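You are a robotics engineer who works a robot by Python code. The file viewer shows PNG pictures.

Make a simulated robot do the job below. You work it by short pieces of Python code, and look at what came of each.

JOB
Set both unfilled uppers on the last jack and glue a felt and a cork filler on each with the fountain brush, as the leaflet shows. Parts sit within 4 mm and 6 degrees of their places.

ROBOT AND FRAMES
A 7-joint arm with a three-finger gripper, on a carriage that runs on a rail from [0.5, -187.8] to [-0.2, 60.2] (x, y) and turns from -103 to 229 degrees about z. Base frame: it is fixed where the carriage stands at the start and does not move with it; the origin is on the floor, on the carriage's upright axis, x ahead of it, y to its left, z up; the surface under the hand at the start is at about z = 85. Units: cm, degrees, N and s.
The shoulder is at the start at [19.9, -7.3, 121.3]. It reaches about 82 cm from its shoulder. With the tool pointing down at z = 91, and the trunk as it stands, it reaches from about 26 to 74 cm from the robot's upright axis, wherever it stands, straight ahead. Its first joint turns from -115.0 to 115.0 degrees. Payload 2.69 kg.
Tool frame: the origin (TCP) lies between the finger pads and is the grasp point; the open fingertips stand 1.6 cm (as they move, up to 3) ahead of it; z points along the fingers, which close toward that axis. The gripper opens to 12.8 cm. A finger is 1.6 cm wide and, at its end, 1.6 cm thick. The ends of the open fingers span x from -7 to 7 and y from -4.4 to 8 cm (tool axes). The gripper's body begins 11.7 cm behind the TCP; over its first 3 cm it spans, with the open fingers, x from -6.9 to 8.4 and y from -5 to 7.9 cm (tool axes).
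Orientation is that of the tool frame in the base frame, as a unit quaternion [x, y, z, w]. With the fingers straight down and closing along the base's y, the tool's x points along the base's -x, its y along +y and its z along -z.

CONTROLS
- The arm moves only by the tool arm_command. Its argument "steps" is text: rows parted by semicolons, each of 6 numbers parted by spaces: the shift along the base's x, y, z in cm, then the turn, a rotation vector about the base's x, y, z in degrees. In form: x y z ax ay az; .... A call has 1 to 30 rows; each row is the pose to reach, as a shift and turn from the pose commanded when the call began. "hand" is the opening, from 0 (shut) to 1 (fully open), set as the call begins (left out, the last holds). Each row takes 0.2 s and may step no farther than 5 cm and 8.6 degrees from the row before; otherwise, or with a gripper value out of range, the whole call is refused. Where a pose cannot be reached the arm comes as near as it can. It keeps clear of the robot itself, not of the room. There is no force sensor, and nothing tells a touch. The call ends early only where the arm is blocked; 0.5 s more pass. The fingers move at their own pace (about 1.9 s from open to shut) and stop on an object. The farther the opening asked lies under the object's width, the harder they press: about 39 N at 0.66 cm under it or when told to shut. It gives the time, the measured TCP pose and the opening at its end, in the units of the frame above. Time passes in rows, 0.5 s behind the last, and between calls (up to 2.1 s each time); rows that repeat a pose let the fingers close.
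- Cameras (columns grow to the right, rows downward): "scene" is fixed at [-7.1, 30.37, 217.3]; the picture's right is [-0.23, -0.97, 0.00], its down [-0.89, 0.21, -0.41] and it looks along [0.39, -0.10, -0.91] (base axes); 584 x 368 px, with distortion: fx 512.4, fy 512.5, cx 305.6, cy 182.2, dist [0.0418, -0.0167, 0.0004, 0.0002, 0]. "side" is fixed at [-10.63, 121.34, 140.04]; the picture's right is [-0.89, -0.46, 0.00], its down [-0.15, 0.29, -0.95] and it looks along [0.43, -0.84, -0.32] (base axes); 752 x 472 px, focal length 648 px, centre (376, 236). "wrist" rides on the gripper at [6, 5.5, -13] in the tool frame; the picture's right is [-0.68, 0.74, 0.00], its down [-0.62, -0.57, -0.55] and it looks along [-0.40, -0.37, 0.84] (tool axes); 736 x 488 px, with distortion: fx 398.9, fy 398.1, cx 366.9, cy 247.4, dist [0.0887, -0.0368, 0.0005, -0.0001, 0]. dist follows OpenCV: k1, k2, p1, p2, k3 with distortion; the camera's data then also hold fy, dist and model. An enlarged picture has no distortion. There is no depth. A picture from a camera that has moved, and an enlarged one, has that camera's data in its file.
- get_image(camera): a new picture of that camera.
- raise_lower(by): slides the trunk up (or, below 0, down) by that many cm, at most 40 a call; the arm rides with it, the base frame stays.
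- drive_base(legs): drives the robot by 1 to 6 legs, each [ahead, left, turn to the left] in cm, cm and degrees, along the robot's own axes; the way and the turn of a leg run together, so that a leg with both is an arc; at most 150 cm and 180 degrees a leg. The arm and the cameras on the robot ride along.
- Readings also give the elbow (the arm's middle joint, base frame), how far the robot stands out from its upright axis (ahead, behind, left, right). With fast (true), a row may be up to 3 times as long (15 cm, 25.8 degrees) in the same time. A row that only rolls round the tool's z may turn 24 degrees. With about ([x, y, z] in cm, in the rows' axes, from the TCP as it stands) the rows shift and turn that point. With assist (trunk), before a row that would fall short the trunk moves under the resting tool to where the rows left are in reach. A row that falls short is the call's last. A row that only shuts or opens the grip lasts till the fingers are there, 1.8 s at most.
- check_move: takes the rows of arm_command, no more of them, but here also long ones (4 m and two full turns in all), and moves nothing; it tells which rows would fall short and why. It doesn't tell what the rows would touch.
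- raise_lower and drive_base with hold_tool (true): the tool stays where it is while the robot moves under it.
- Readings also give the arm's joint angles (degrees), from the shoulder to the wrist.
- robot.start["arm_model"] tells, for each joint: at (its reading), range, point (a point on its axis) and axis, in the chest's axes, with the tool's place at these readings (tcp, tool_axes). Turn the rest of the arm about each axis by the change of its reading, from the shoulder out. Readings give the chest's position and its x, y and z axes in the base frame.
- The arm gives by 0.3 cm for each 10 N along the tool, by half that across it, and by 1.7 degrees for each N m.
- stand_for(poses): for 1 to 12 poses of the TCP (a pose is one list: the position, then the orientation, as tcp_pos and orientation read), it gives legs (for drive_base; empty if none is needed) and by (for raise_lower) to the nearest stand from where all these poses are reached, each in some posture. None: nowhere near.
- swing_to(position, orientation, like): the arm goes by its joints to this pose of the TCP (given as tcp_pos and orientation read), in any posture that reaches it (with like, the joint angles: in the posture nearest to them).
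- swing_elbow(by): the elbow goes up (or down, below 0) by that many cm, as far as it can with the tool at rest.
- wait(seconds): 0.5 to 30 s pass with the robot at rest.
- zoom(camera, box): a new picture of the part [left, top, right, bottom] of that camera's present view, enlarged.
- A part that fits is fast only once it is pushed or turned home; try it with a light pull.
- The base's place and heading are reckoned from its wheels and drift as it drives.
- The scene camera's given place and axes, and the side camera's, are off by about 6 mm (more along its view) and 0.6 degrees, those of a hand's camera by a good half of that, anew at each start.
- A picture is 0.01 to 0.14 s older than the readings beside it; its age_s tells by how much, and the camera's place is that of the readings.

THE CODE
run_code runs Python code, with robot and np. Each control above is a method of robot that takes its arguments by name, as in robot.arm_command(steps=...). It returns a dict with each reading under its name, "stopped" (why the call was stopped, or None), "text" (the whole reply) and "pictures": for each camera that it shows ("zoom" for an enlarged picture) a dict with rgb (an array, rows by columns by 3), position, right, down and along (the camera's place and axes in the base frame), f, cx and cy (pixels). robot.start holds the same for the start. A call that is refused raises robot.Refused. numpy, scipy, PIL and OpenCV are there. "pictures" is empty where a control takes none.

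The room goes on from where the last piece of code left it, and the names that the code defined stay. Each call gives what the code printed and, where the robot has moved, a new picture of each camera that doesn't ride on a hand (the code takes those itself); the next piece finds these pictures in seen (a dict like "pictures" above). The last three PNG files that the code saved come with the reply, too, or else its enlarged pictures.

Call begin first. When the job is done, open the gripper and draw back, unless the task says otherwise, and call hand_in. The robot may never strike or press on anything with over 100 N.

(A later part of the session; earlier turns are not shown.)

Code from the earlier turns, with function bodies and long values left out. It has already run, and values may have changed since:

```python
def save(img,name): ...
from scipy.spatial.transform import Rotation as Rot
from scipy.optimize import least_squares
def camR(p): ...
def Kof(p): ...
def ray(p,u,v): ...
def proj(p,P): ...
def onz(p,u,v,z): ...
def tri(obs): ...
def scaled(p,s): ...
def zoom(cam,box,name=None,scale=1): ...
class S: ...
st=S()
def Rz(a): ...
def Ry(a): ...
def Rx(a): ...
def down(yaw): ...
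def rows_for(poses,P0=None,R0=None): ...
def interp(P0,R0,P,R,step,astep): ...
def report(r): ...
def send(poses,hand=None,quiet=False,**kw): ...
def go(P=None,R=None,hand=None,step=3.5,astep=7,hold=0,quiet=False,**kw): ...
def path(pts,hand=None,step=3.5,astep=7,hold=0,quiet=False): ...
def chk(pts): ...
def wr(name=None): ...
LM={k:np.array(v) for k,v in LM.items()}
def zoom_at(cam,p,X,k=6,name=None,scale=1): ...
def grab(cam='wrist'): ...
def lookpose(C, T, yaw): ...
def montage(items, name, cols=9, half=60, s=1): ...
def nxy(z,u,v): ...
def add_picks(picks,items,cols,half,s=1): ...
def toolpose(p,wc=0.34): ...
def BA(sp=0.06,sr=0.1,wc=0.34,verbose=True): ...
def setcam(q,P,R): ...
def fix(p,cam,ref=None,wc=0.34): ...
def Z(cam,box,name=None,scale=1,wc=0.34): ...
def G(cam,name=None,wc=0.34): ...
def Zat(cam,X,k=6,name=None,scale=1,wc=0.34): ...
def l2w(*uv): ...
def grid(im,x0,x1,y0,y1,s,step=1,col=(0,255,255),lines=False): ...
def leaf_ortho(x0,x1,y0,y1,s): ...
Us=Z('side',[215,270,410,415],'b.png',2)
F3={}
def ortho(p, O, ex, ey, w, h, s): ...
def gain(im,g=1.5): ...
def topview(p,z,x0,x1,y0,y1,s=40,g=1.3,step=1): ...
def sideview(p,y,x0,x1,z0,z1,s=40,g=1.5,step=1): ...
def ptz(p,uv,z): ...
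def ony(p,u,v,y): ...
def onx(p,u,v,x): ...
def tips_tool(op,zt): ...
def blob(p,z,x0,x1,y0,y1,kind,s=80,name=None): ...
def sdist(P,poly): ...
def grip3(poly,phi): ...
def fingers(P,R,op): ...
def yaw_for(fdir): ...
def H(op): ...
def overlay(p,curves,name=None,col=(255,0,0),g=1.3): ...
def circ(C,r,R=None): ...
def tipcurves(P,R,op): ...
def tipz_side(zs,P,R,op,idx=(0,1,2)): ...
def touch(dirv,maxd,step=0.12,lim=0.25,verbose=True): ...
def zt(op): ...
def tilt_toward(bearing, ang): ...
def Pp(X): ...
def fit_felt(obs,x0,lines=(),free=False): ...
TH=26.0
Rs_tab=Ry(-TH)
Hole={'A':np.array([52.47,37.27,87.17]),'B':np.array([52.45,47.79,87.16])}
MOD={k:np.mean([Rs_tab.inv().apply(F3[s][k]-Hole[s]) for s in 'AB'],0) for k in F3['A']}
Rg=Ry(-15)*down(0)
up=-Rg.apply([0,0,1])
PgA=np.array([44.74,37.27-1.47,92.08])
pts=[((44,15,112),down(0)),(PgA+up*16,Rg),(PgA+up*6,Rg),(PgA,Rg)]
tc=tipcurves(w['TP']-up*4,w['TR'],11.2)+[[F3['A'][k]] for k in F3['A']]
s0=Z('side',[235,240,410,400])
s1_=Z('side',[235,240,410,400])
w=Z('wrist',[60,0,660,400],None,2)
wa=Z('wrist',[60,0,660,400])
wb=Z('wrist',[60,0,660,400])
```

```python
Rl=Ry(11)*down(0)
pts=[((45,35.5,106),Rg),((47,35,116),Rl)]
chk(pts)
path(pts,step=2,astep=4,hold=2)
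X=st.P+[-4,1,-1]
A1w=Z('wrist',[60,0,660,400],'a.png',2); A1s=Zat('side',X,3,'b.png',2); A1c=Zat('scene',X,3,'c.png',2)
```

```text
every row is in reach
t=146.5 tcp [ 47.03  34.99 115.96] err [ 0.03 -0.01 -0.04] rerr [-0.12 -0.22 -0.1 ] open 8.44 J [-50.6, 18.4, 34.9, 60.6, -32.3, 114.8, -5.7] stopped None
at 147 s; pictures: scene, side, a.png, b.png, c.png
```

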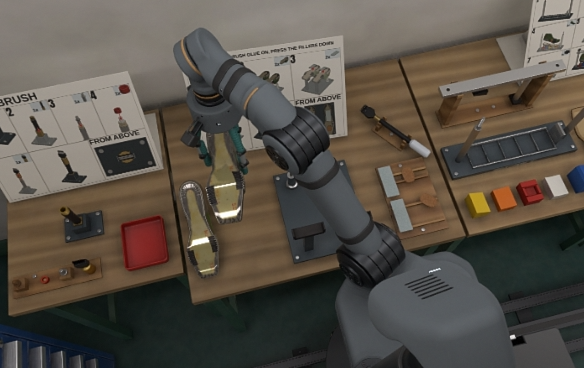

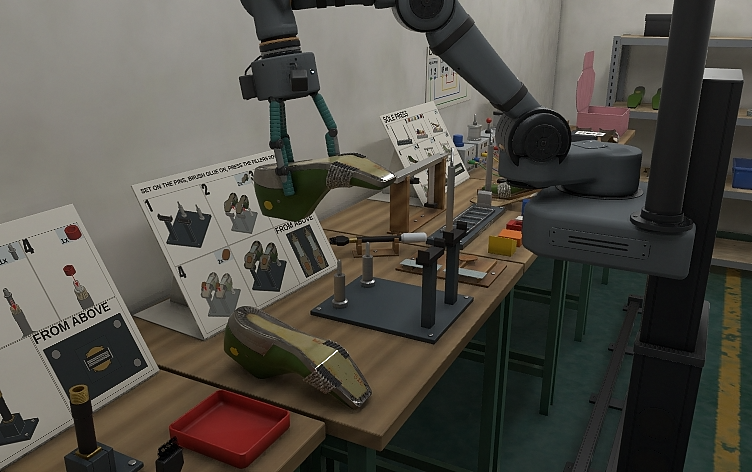

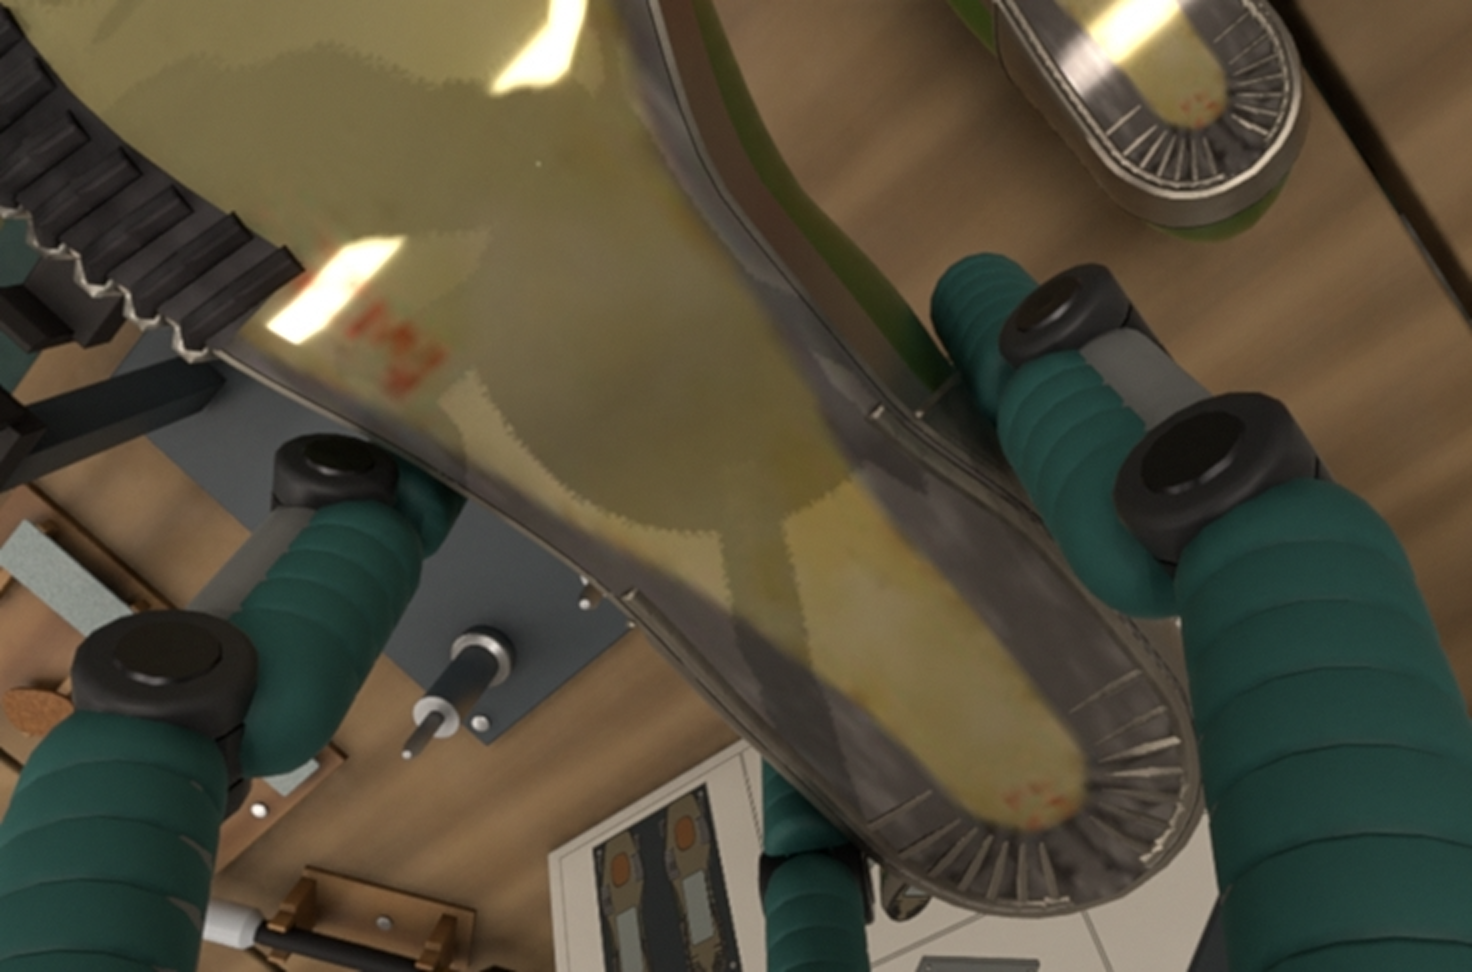

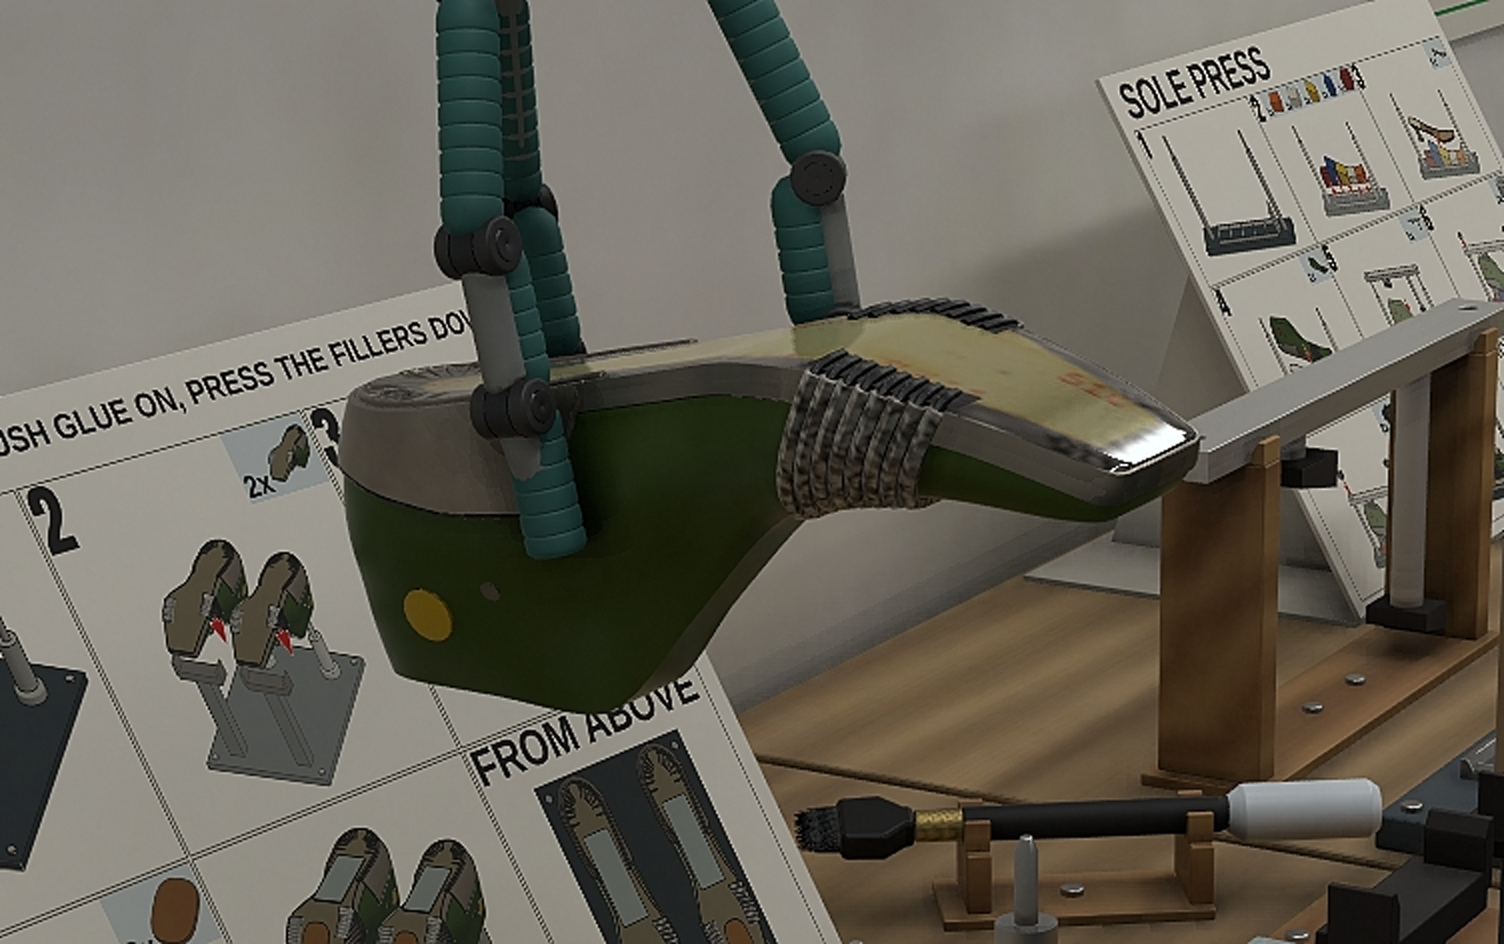

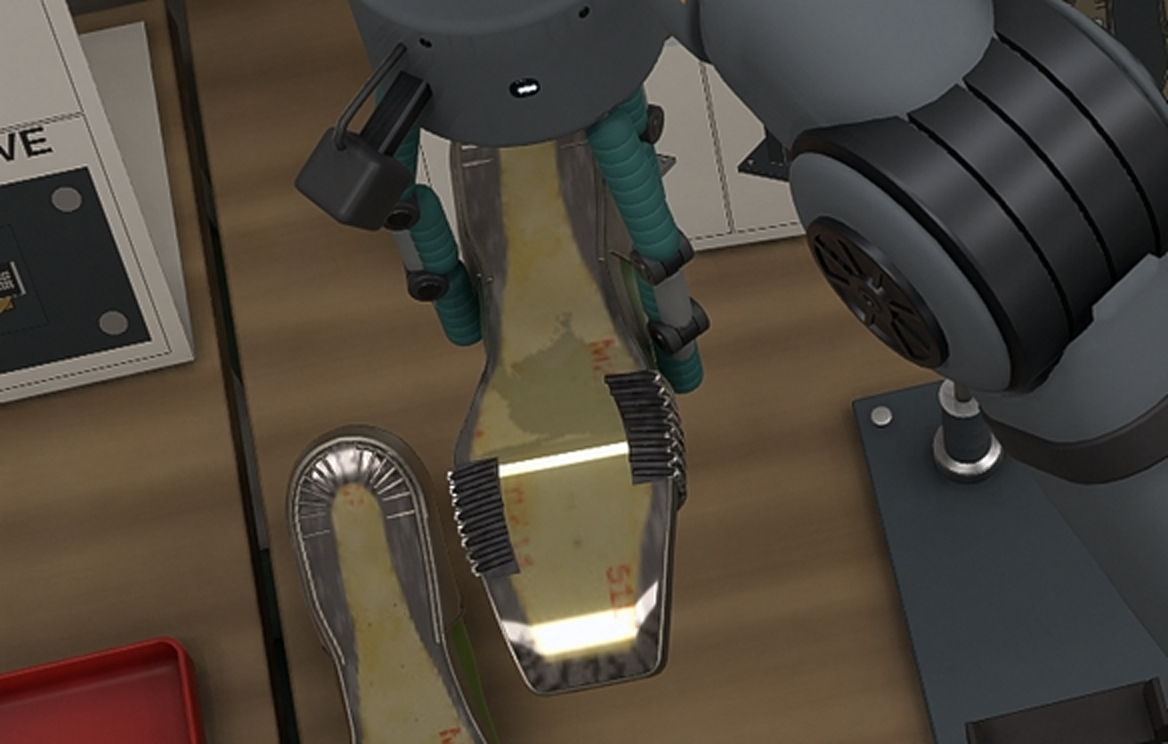

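```python
Rv=Rx(48)*Rl
pts=[((47,38,123),Rv)]
r=chk(pts)
if 'every row' in r['text']:
    path(pts,step=2,astep=5,hold=2)
X=st.P+[0,4,-3]
A2w=Z('wrist',[60,0,660,400],'a.png',2); A2s=Zat('side',X,3,None,2); save(gain(A2s['rgb'],1.8),'b.png')
```

```text
every row is in reach
t=149.0 tcp [ 47.1   37.97 122.85] err [ 0.1  -0.03 -0.15] rerr [ 0.04 -0.16 -0.07] open 8.44 J [-47.5, 38.0, 20.2, 90.8, 20.7, 95.9, -38.7] stopped None
at 149 s; pictures: scene, side, a.png, b.png
```

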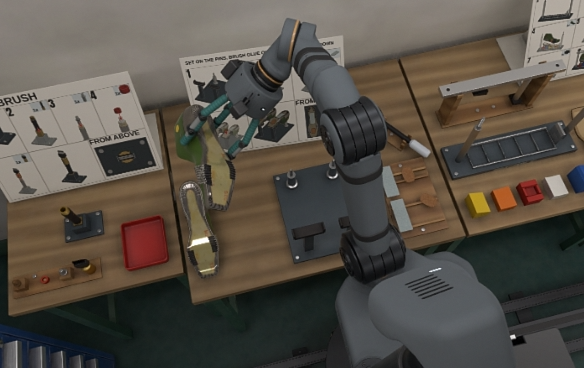

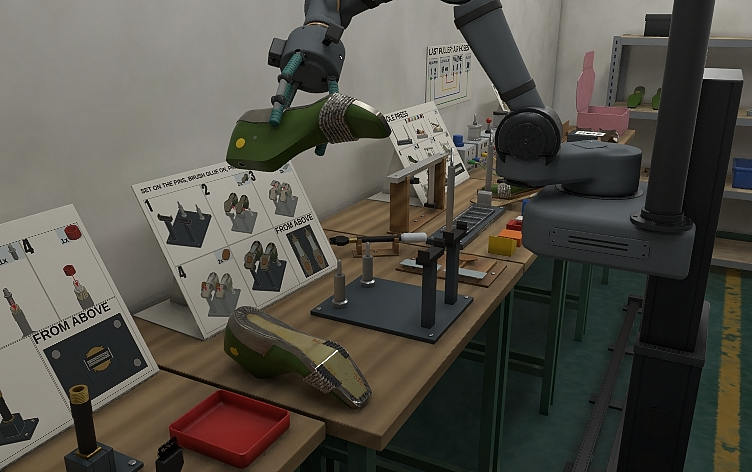

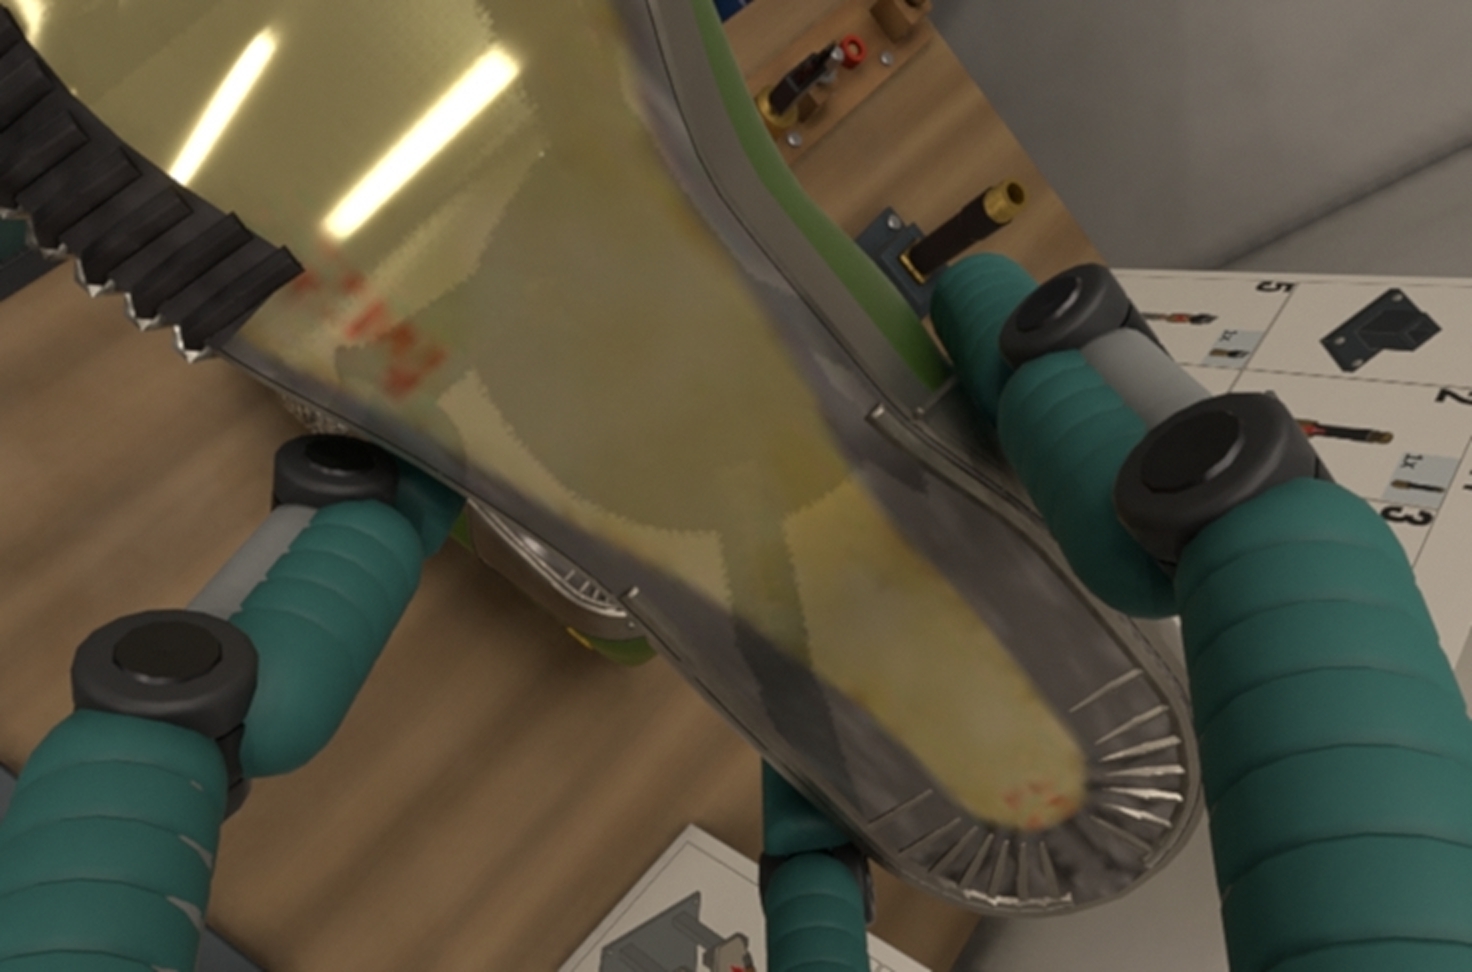

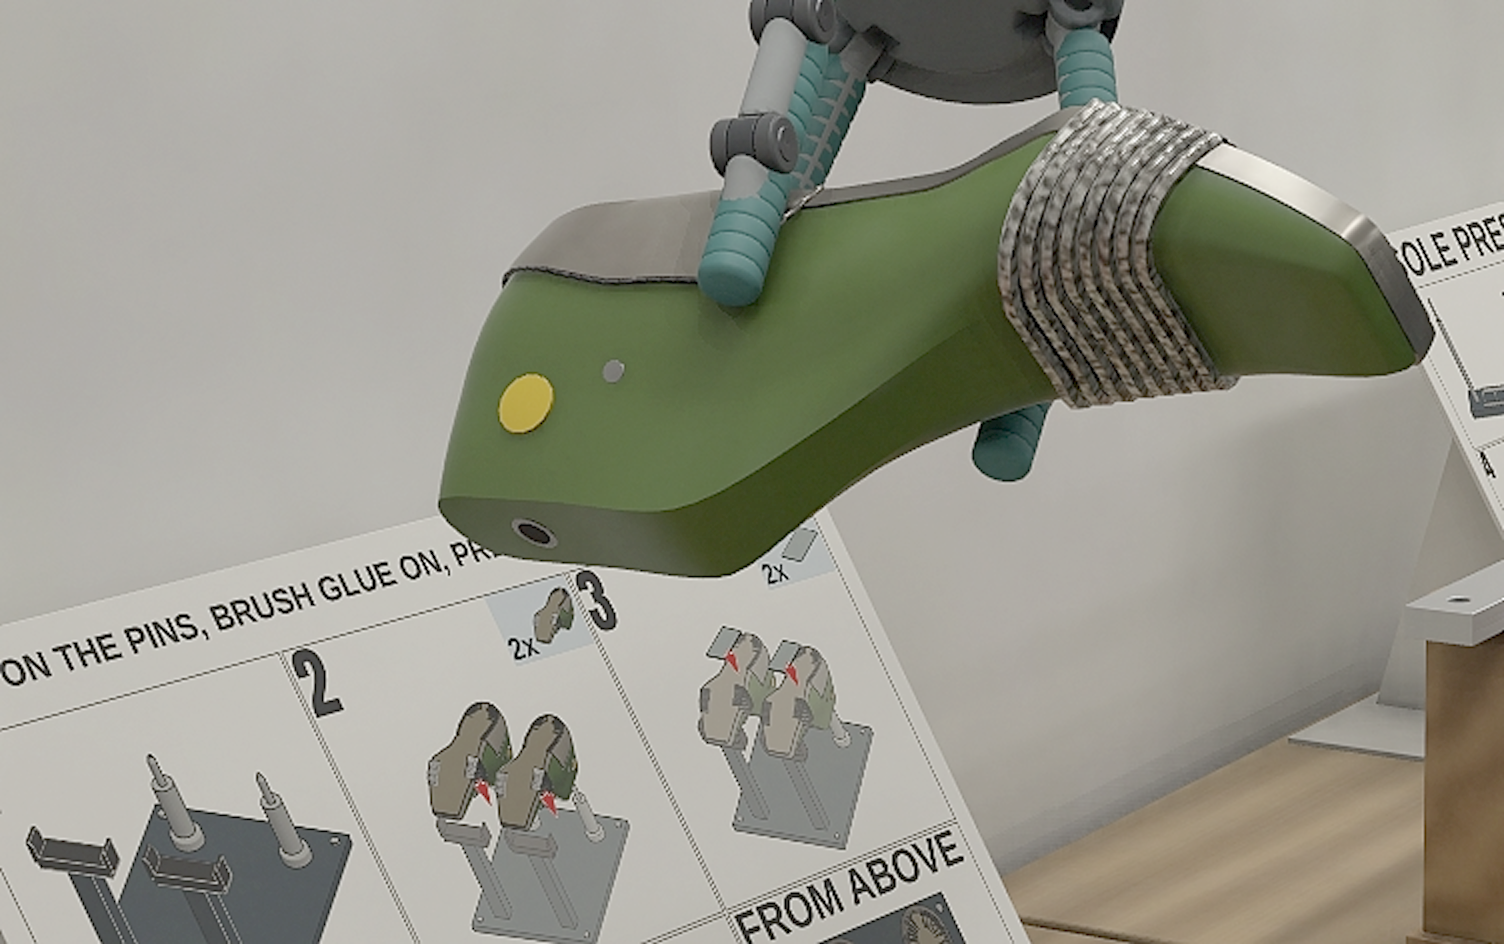

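```python
A2s6=Zat('side',st.P+[5,6,-5],6,None,2); A2T=(A2w['TP'],A2w['TR']); save(gain(A2s6['rgb'],1.8),'a.png')
Rv2=Rz(20)*Rx(80)*Rl
pts=[((44,42,123),Rv2)]
r=chk(pts)
if 'every row' in r['text']:
    path(pts,step=2,astep=5,hold=2)
A3w=Z('wrist',[60,0,660,400],None,2); A3T=(A3w['TP'],A3w['TR']); A3s=Zat('side',st.P+[-2,4,-1],3.2,None,2); save(gain(A3s['rgb'],1.8),'b.png')
print(np.abs(A3w['rgb'][100:330,0:300].astype(int)-A2w['rgb'][100:330,0:300]).mean())
save(A3w['rgb'],'c.png')
```

```text
every row is in reach
t=151.3 tcp [ 44.07  41.92 122.86] err [ 0.07 -0.08 -0.14] rerr [-0.12  0.1  -0.06] open 8.44 J [-41.2, 30.1, 40.3, 90.4, 27.5, 121.6, -83.7] stopped None
23.96704347826087
at 151 s; pictures: scene, side, a.png, b.png, c.png
```

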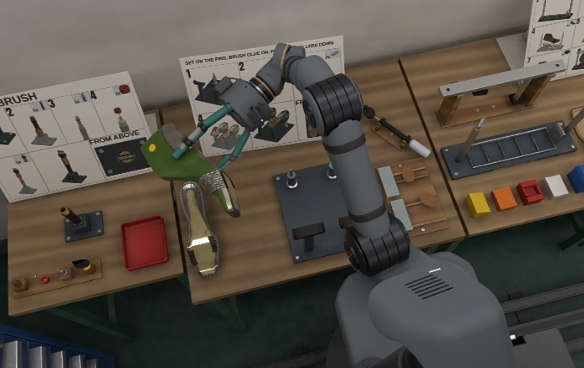

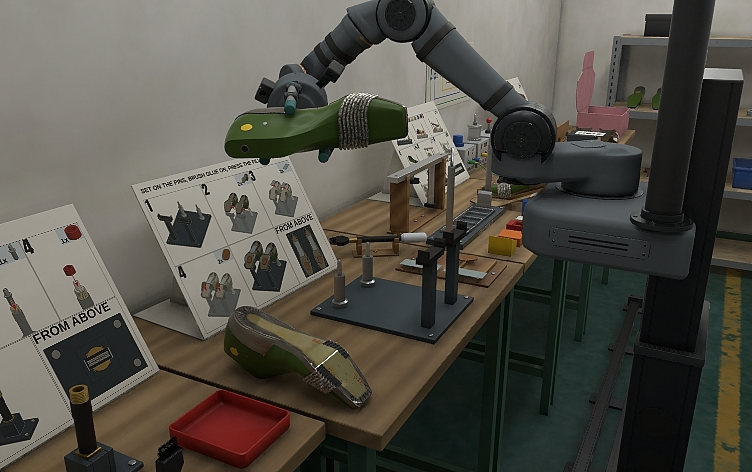

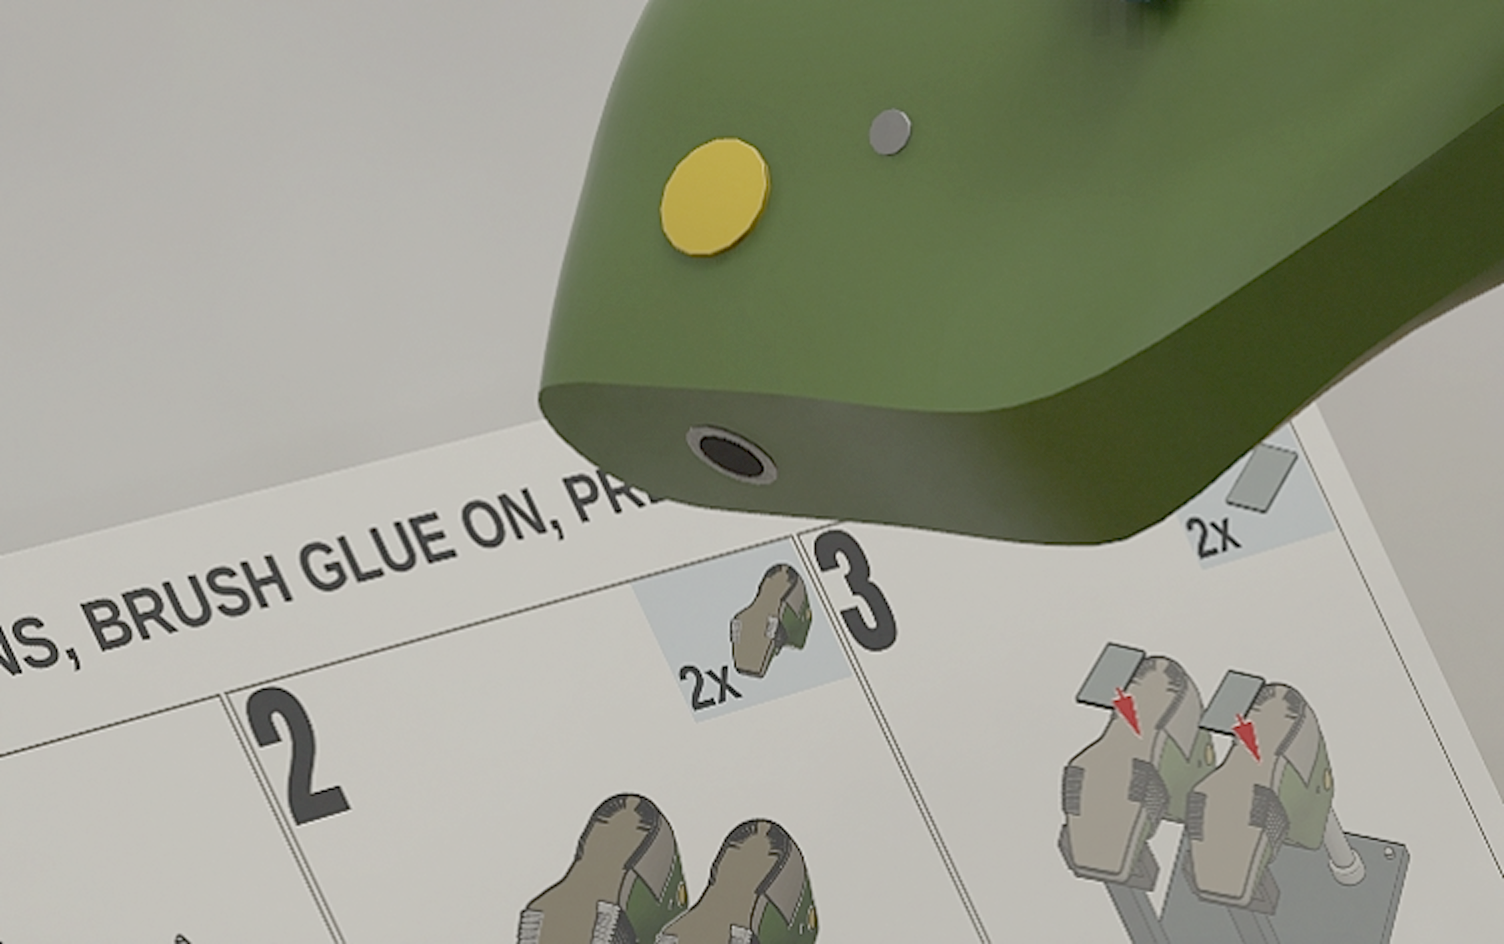

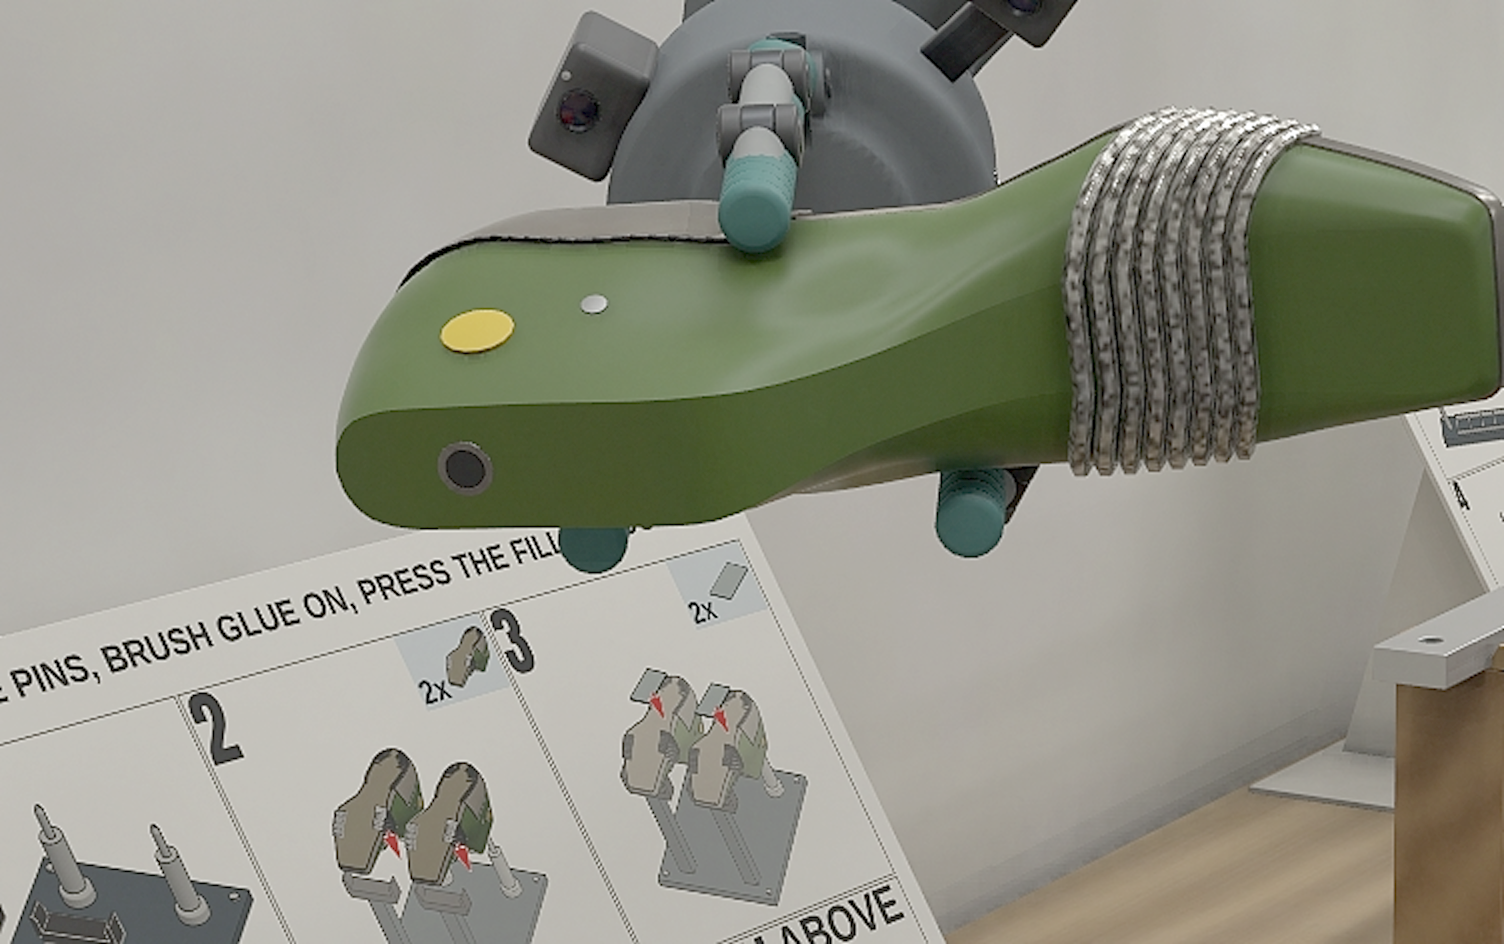

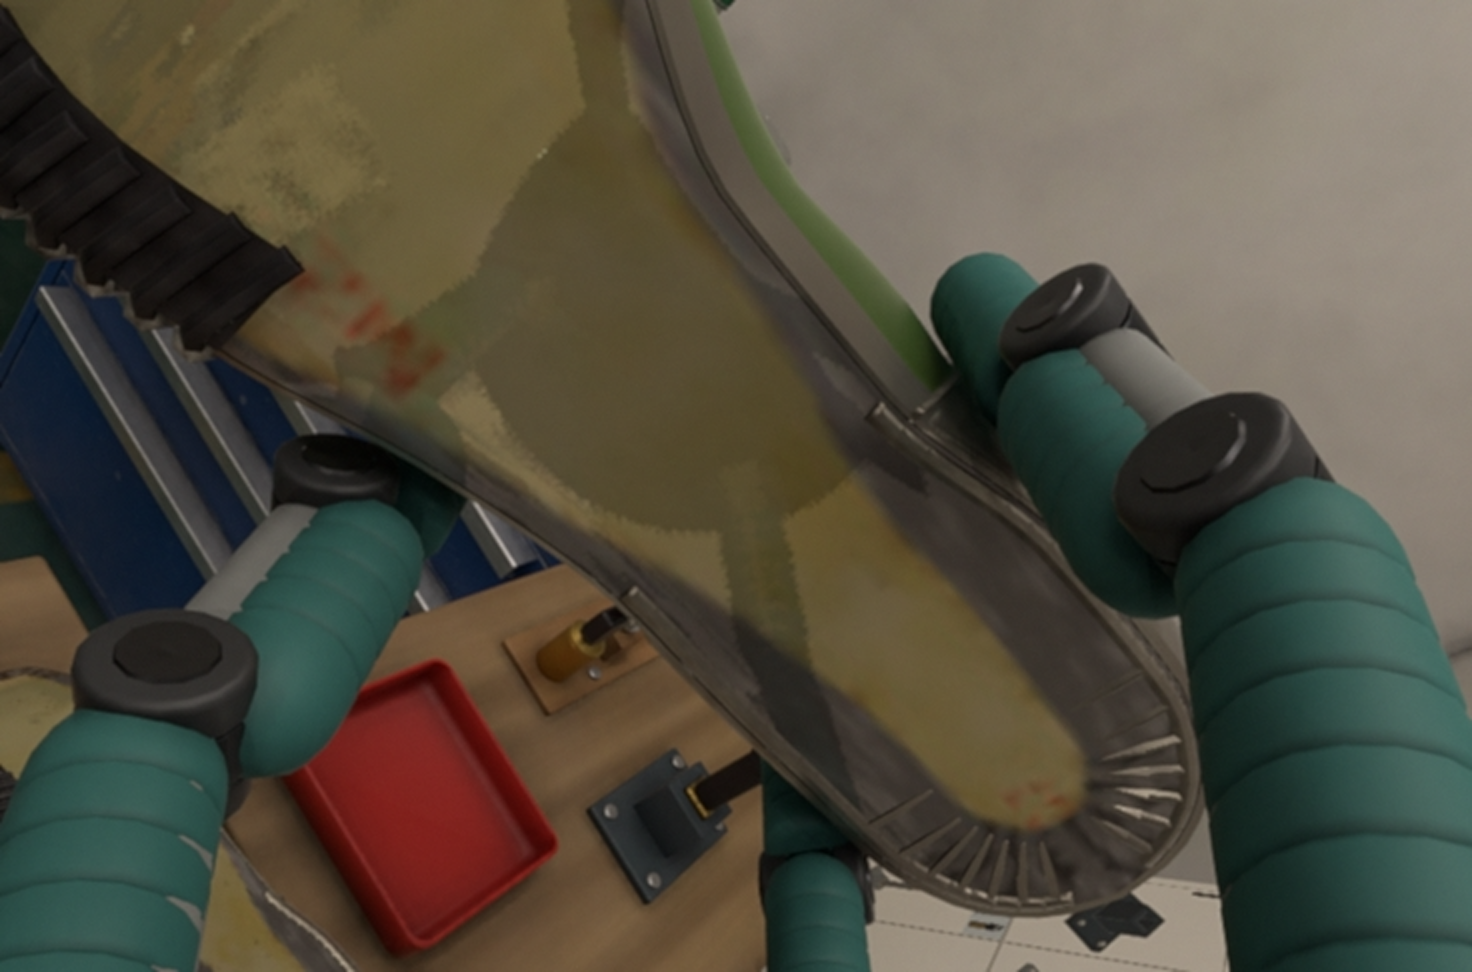

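```python
path([((47,38,122),Rv),((48,30,118),Rl)],step=2,astep=5,hold=1)
def intool(p,T):
    q=dict(p); P,R=T; return setcam(q,R.inv().apply(p['position']-P),R.inv()*Rot.from_matrix(camR(p).T))
A1T=(A1w['TP'],A1w['TR'])
t1w,t1s,t1c,t2s,t3s=intool(A1w,A1T),intool(A1s,A1T),intool(A1c,A1T),intool(A2s,A2T),intool(A3s,A3T)
tp=tips_tool(8.44,zt(8.44)-0.05)
for q,o in ((t1s,{0:(556,549)}),(t2s,{0:(730,283),2:(1003,459)}),(t3s,{0:(755,219),2:(969,524),1:(594,541)})):
    for i,uv in o.items(): print(i,proj(q,tp[i])[0]-uv)
for n,o in [('hole',[(t2s,534,532),(t3s,465,469)]),('yel',[(t1s,428,615),(t2s,526,403),(t3s,477,330)]),('gray',[(t1s,489,591),(t2s,613,371),(t3s,594,304)]),('tip0',[(t1s,556,549),(t2s,730,283),(t3s,755,219)])]:
    print(n,*tri(o))
print(tp)
def fit_shoe(obs,P0,R0,model=None):
    model=model or MOD
    def res(x):
        R=Rot.from_rotvec(x[3:])*R0; r=[]
        for p,k,u,v in obs:
            X=x[:3]+R.apply(model[k]); r+=list((proj(p,X)[0]-(u,v))*np.linalg.norm(X-p['position'])/p['f'])
        return np.array(r)
    s=least_squares(res,list(P0)+[0,0,0]); print('res',s.fun); return s.x[:3],Rot.from_rotvec(s.x[3:])*R0
oA=[(t1w,'s1',303,269),(t1w,'e1',629,595),(t1w,'e2',877,411),(t1w,'p1',932,790),(t1w,'p2',1070,712),
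    (t1c,'s1',605,375),(t1c,'s2',634,484),(t1c,'s3',497,458),(t1c,'s4',520,571),(t1c,'e1',603,260),(t1c,'e2',492,279),(t1s,'s3',836,352),(t1s,'s4',980,398)]
hA,RA=fit_shoe(oA,Rg.inv().apply(Hole['A']-PgA),Rg.inv()*Rs_tab)
print(hA,(Rl*RA).as_euler('ZYX',degrees=True), 'before grip',Rg.inv().apply(Hole['A']-PgA))
```

```text
t=155.2 tcp [ 47.98  30.05 117.89] err [-0.02  0.05 -0.11] rerr [-0.25  0.14 -0.21] open 8.44 J [-45.7, 18.3, 30.1, 64.3, -34.5, 117.5, -11.9] stopped None
0 [5.93 3.7 ]
0 [-0.16  5.66]
2 [2.   9.34]
0 [4.05 3.95]
2 [6.97 9.85]
1 [1.01 8.41]
hole [-6.41  1.09  6.72] [0.02 0.02]
yel [-6.13  3.39  4.42] [0.01 0.03 0.04]
gray [-3.64  3.68  3.81] [0.02 0.03 0.02]
tip0 [-0.07  5.07  2.5 ] [0.04 0.06 0.02]
[[ 0.    5.02  2.64]
 [-4.35 -2.51  2.64]
 [ 4.35 -2.51  2.64]]
res [ 0.06 -0.08  0.05  0.04  0.07  0.06  0.01  0.02 -0.03 -0.02  0.03  0.04 -0.01 -0.03  0.02 -0.01 -0.02  0.08  0.03 -0.05  0.04  0.02  0.04 -0.03  0.02 -0.03]
[-6.26  0.76  6.79] [-3.58  0.53 -3.43] before grip [-6.2   1.47  6.74]
at 155 s; pictures: scene, side
```

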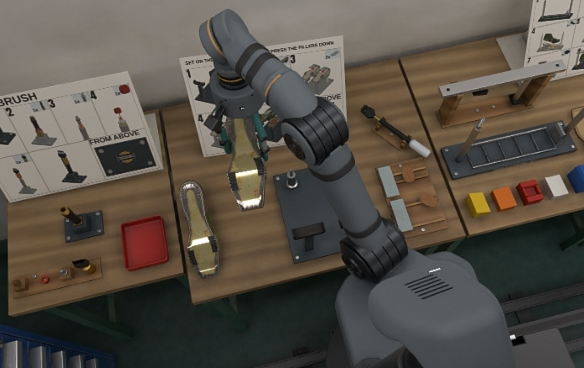

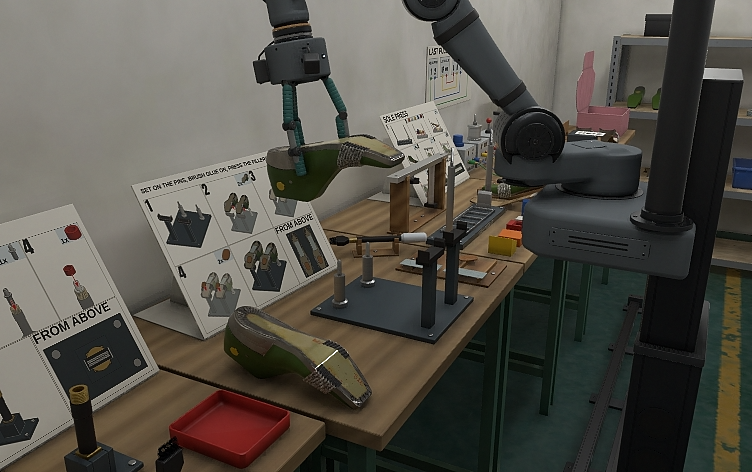

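```python
def shifted(p,du,dv):
    q=dict(p); q['cx']=p['cx']-du; q['cy']=p['cy']-dv; return q
u1s,u2s,u3s=shifted(t1s,5.9,3.7),shifted(t2s,1,7.5),shifted(t3s,4,7.4)
ex={}
for n,o in [('hole',[(u2s,534,532),(u3s,465,469)]),('yel',[(u1s,428,615),(u2s,526,403),(u3s,477,330)]),('gray',[(u1s,489,591),(u2s,613,371),(u3s,594,304)])]:
    ex[n],e=tri(o); print(n,ex[n],e)
MOD['hole']=np.zeros(3)
oA2=[o if o[0] is not t1s else (u1s,*o[1:]) for o in oA]+[(u2s,'hole',534,532),(u3s,'hole',465,469)]*2
hA,RA=fit_shoe(oA2,hA,RA)
print(hA,(Rl*RA).as_euler('ZYX',degrees=True))
for n in ('yel','gray'): MOD[n]=RA.inv().apply(ex[n]-hA); print(n,MOD[n], proj(Us,Hole['B']+Rs_tab.apply(MOD[n])))
# cone face edge seen in the level view: back-project on the plane y=+1.35 of the shoe
def inshoe(p,P,R): return intool(p,(P,R))
q=inshoe(u1s,hA,RA); print(ony(q,402,676,1.0),ony(q,480,692,1.3),ony(q,570,712,1.3))
save(sideview(q,1.9,-23,5,-2,13,50,2),'a.png')
```

```text
hole [-6.33  1.01  6.92] [0.01 0.01]
yel [-6.06  3.28  4.57] [0.02 0.02 0.02]
gray [-3.58  3.57  3.96] [0.02 0.04 0.03]
res [ 0.11 -0.07  0.08  0.01  0.07  0.06  0.04 -0.01  0.01 -0.03  0.09  0.08  0.05  0.02  0.07  0.01  0.03  0.1   0.04 -0.01  0.05  0.03 -0.08 -0.07 -0.1  -0.04
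  0.06 -0.05  0.01  0.02  0.06 -0.05  0.01  0.02]
[-6.34  0.94  6.81] [-3.48  0.21 -2.38]
yel [0.01 2.25 2.34] [[243.56 532.22]]
gray [-2.33  2.35  3.41] [[325.14 560.94]]
[ 2.21  1.   -0.15] [-0.85  1.3  -0.03] [-3.99  1.3  -0.09]
at 155 s; pictures: a.png
```

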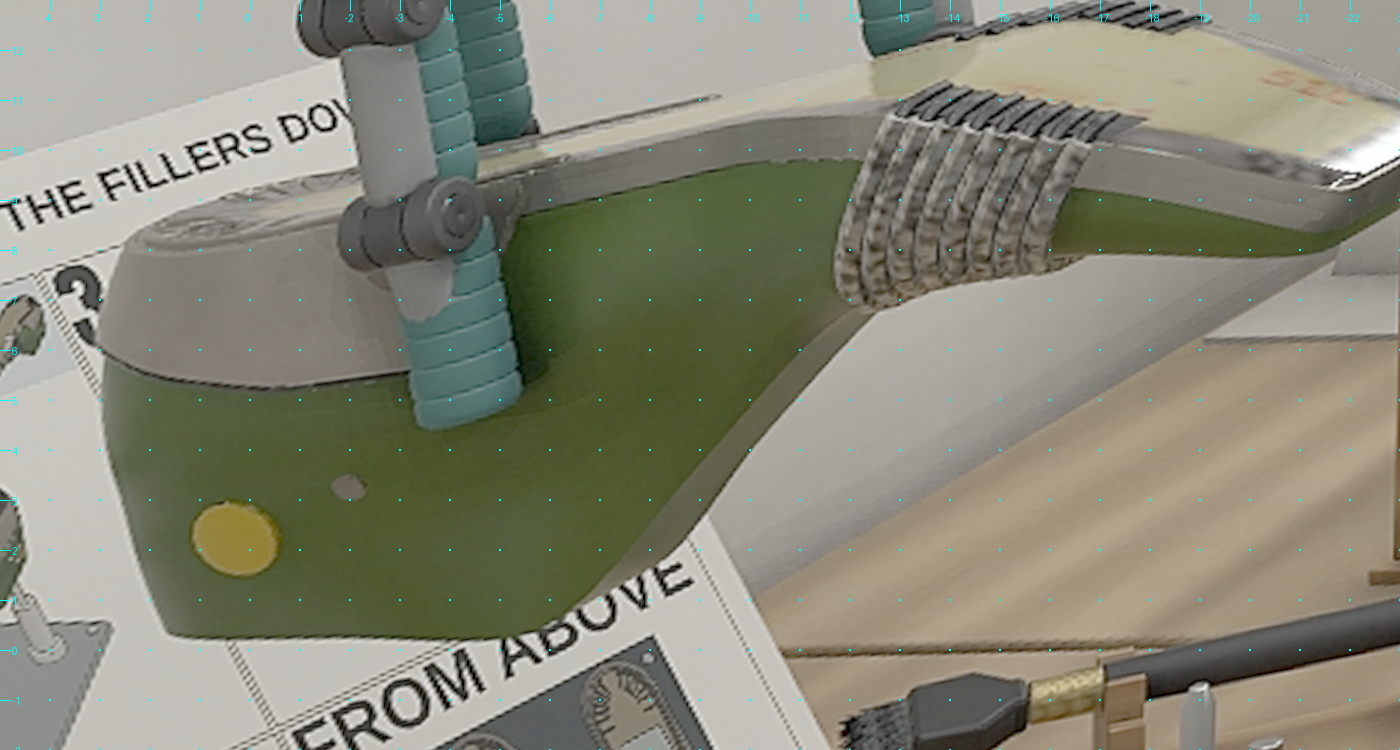

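```python
r=robot.raise_lower(by=7,hold_tool=True); st.last=r; print(r['text'])
hA=np.array([-6.33,0.98,6.87])
Rt=RA.inv()
def seatpose(pin,z,h,Rs,dR=Rot.identity()):
    R=dR*Rs.inv(); return np.array([pin[0],pin[1],z])-R.apply(h),R
pinR=np.array([49.02,9.44]); pinL=np.array([48.98,21.05])
pts=[seatpose(pinR,103,hA,RA),seatpose(pinR,96.6,hA,RA),seatpose(pinR,92.4,hA,RA)]
print([p[0] for p in pts]); chk(pts)
```

```text
time_s: 157.0
tcp_pos: [47.93, 30.09, 117.86]
orientation: [0.001, 0.995, -0.001, -0.096]
opening: 8.44
joint angles: [-54.4, 30.2, 33.4, 76.1, -24.7, 96.6, -6.2]
elbow: [32.09, 20.67, 149.93]
trunk travel left (down, up): [-89.3, 9.7]
robot x, y, heading: [0.16, 0.08, 0.0]
stands out: [58.0, 21.8, 81.2, 208.8]
chest position: [-0.02, 0.07, 127.84]
chest axes: [[1.0, 0.0, -0.0003], [0.0, 1.0, -0.0003], [0.0003, 0.0003, 1.0]]
[array([ 44.16,   7.84, 110.87]), array([ 44.16,   7.84, 104.47]), array([ 44.16,   7.84, 100.27])]
every row is in reach
at 157 s; pictures: scene, side
```

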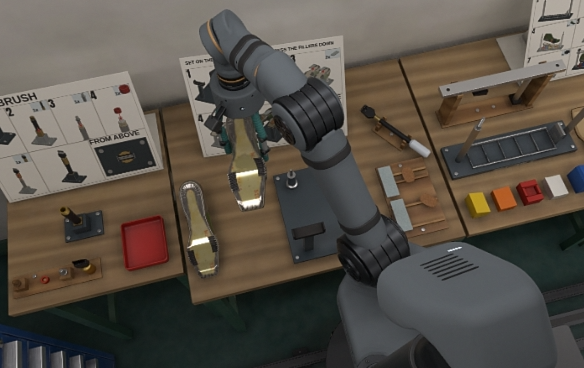

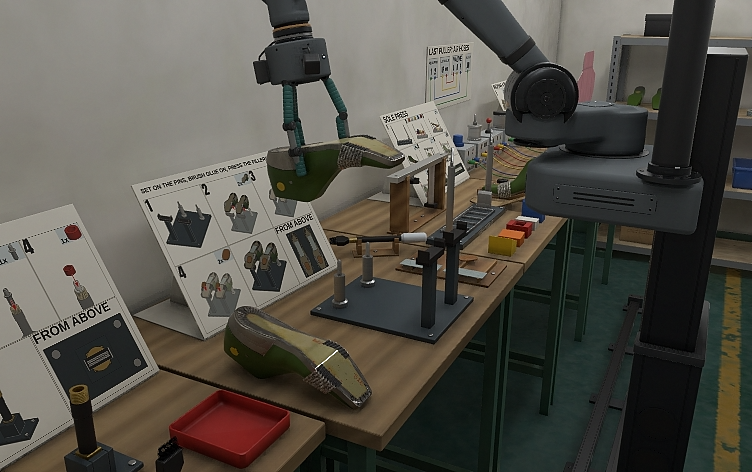

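```python
path([(pts[0][0]+[2,16,0],pts[0][1]),(pts[0][0]+[2,0,-2],pts[0][1])],step=2.5,astep=4)
go(*pts[1],step=1.2,hold=3)
def shoe_now(w,h,Rs): return w['TP']+w['TR'].apply(h),w['TR']*Rs
w=Z('wrist',[60,0,660,400],None,2,wc=0); Ph,Rh=shoe_now(w,hA,RA); print('hole',Ph,Rh.as_euler('ZYX',degrees=True))
s=Z('side',[330,170,480,300],None,2); c=Z('scene',[280,130,400,260],None,2)
marks=[[Ph+Rh.apply(MOD[k])] for k in MOD]+[[LM['pR']],[LM['pL']]]
overlay(w,marks,'a.png'); overlay(s,marks,'b.png',g=1.6); overlay(c,marks,'c.png');
```

```text
t=159.7 tcp [ 46.02   7.94 108.83] err [-0.14  0.1  -0.04] rerr [-0.07 -0.04  0.1 ] open 8.44 J [-46.2, 53.4, 27.9, 110.7, -16.0, 61.0, -27.6] stopped None
t=161.4 tcp [ 44.12   7.76 104.41] err [-0.04 -0.08 -0.06] rerr [ 0.04 -0.15 -0.03] open 8.44 J [-49.1, 57.5, 32.4, 116.9, -12.4, 48.2, -24.9] stopped None
hole [49.01  9.34 96.55] [-0.06 -0.09  0.01]
at 161 s; pictures: scene, side, a.png, b.png, c.png
```

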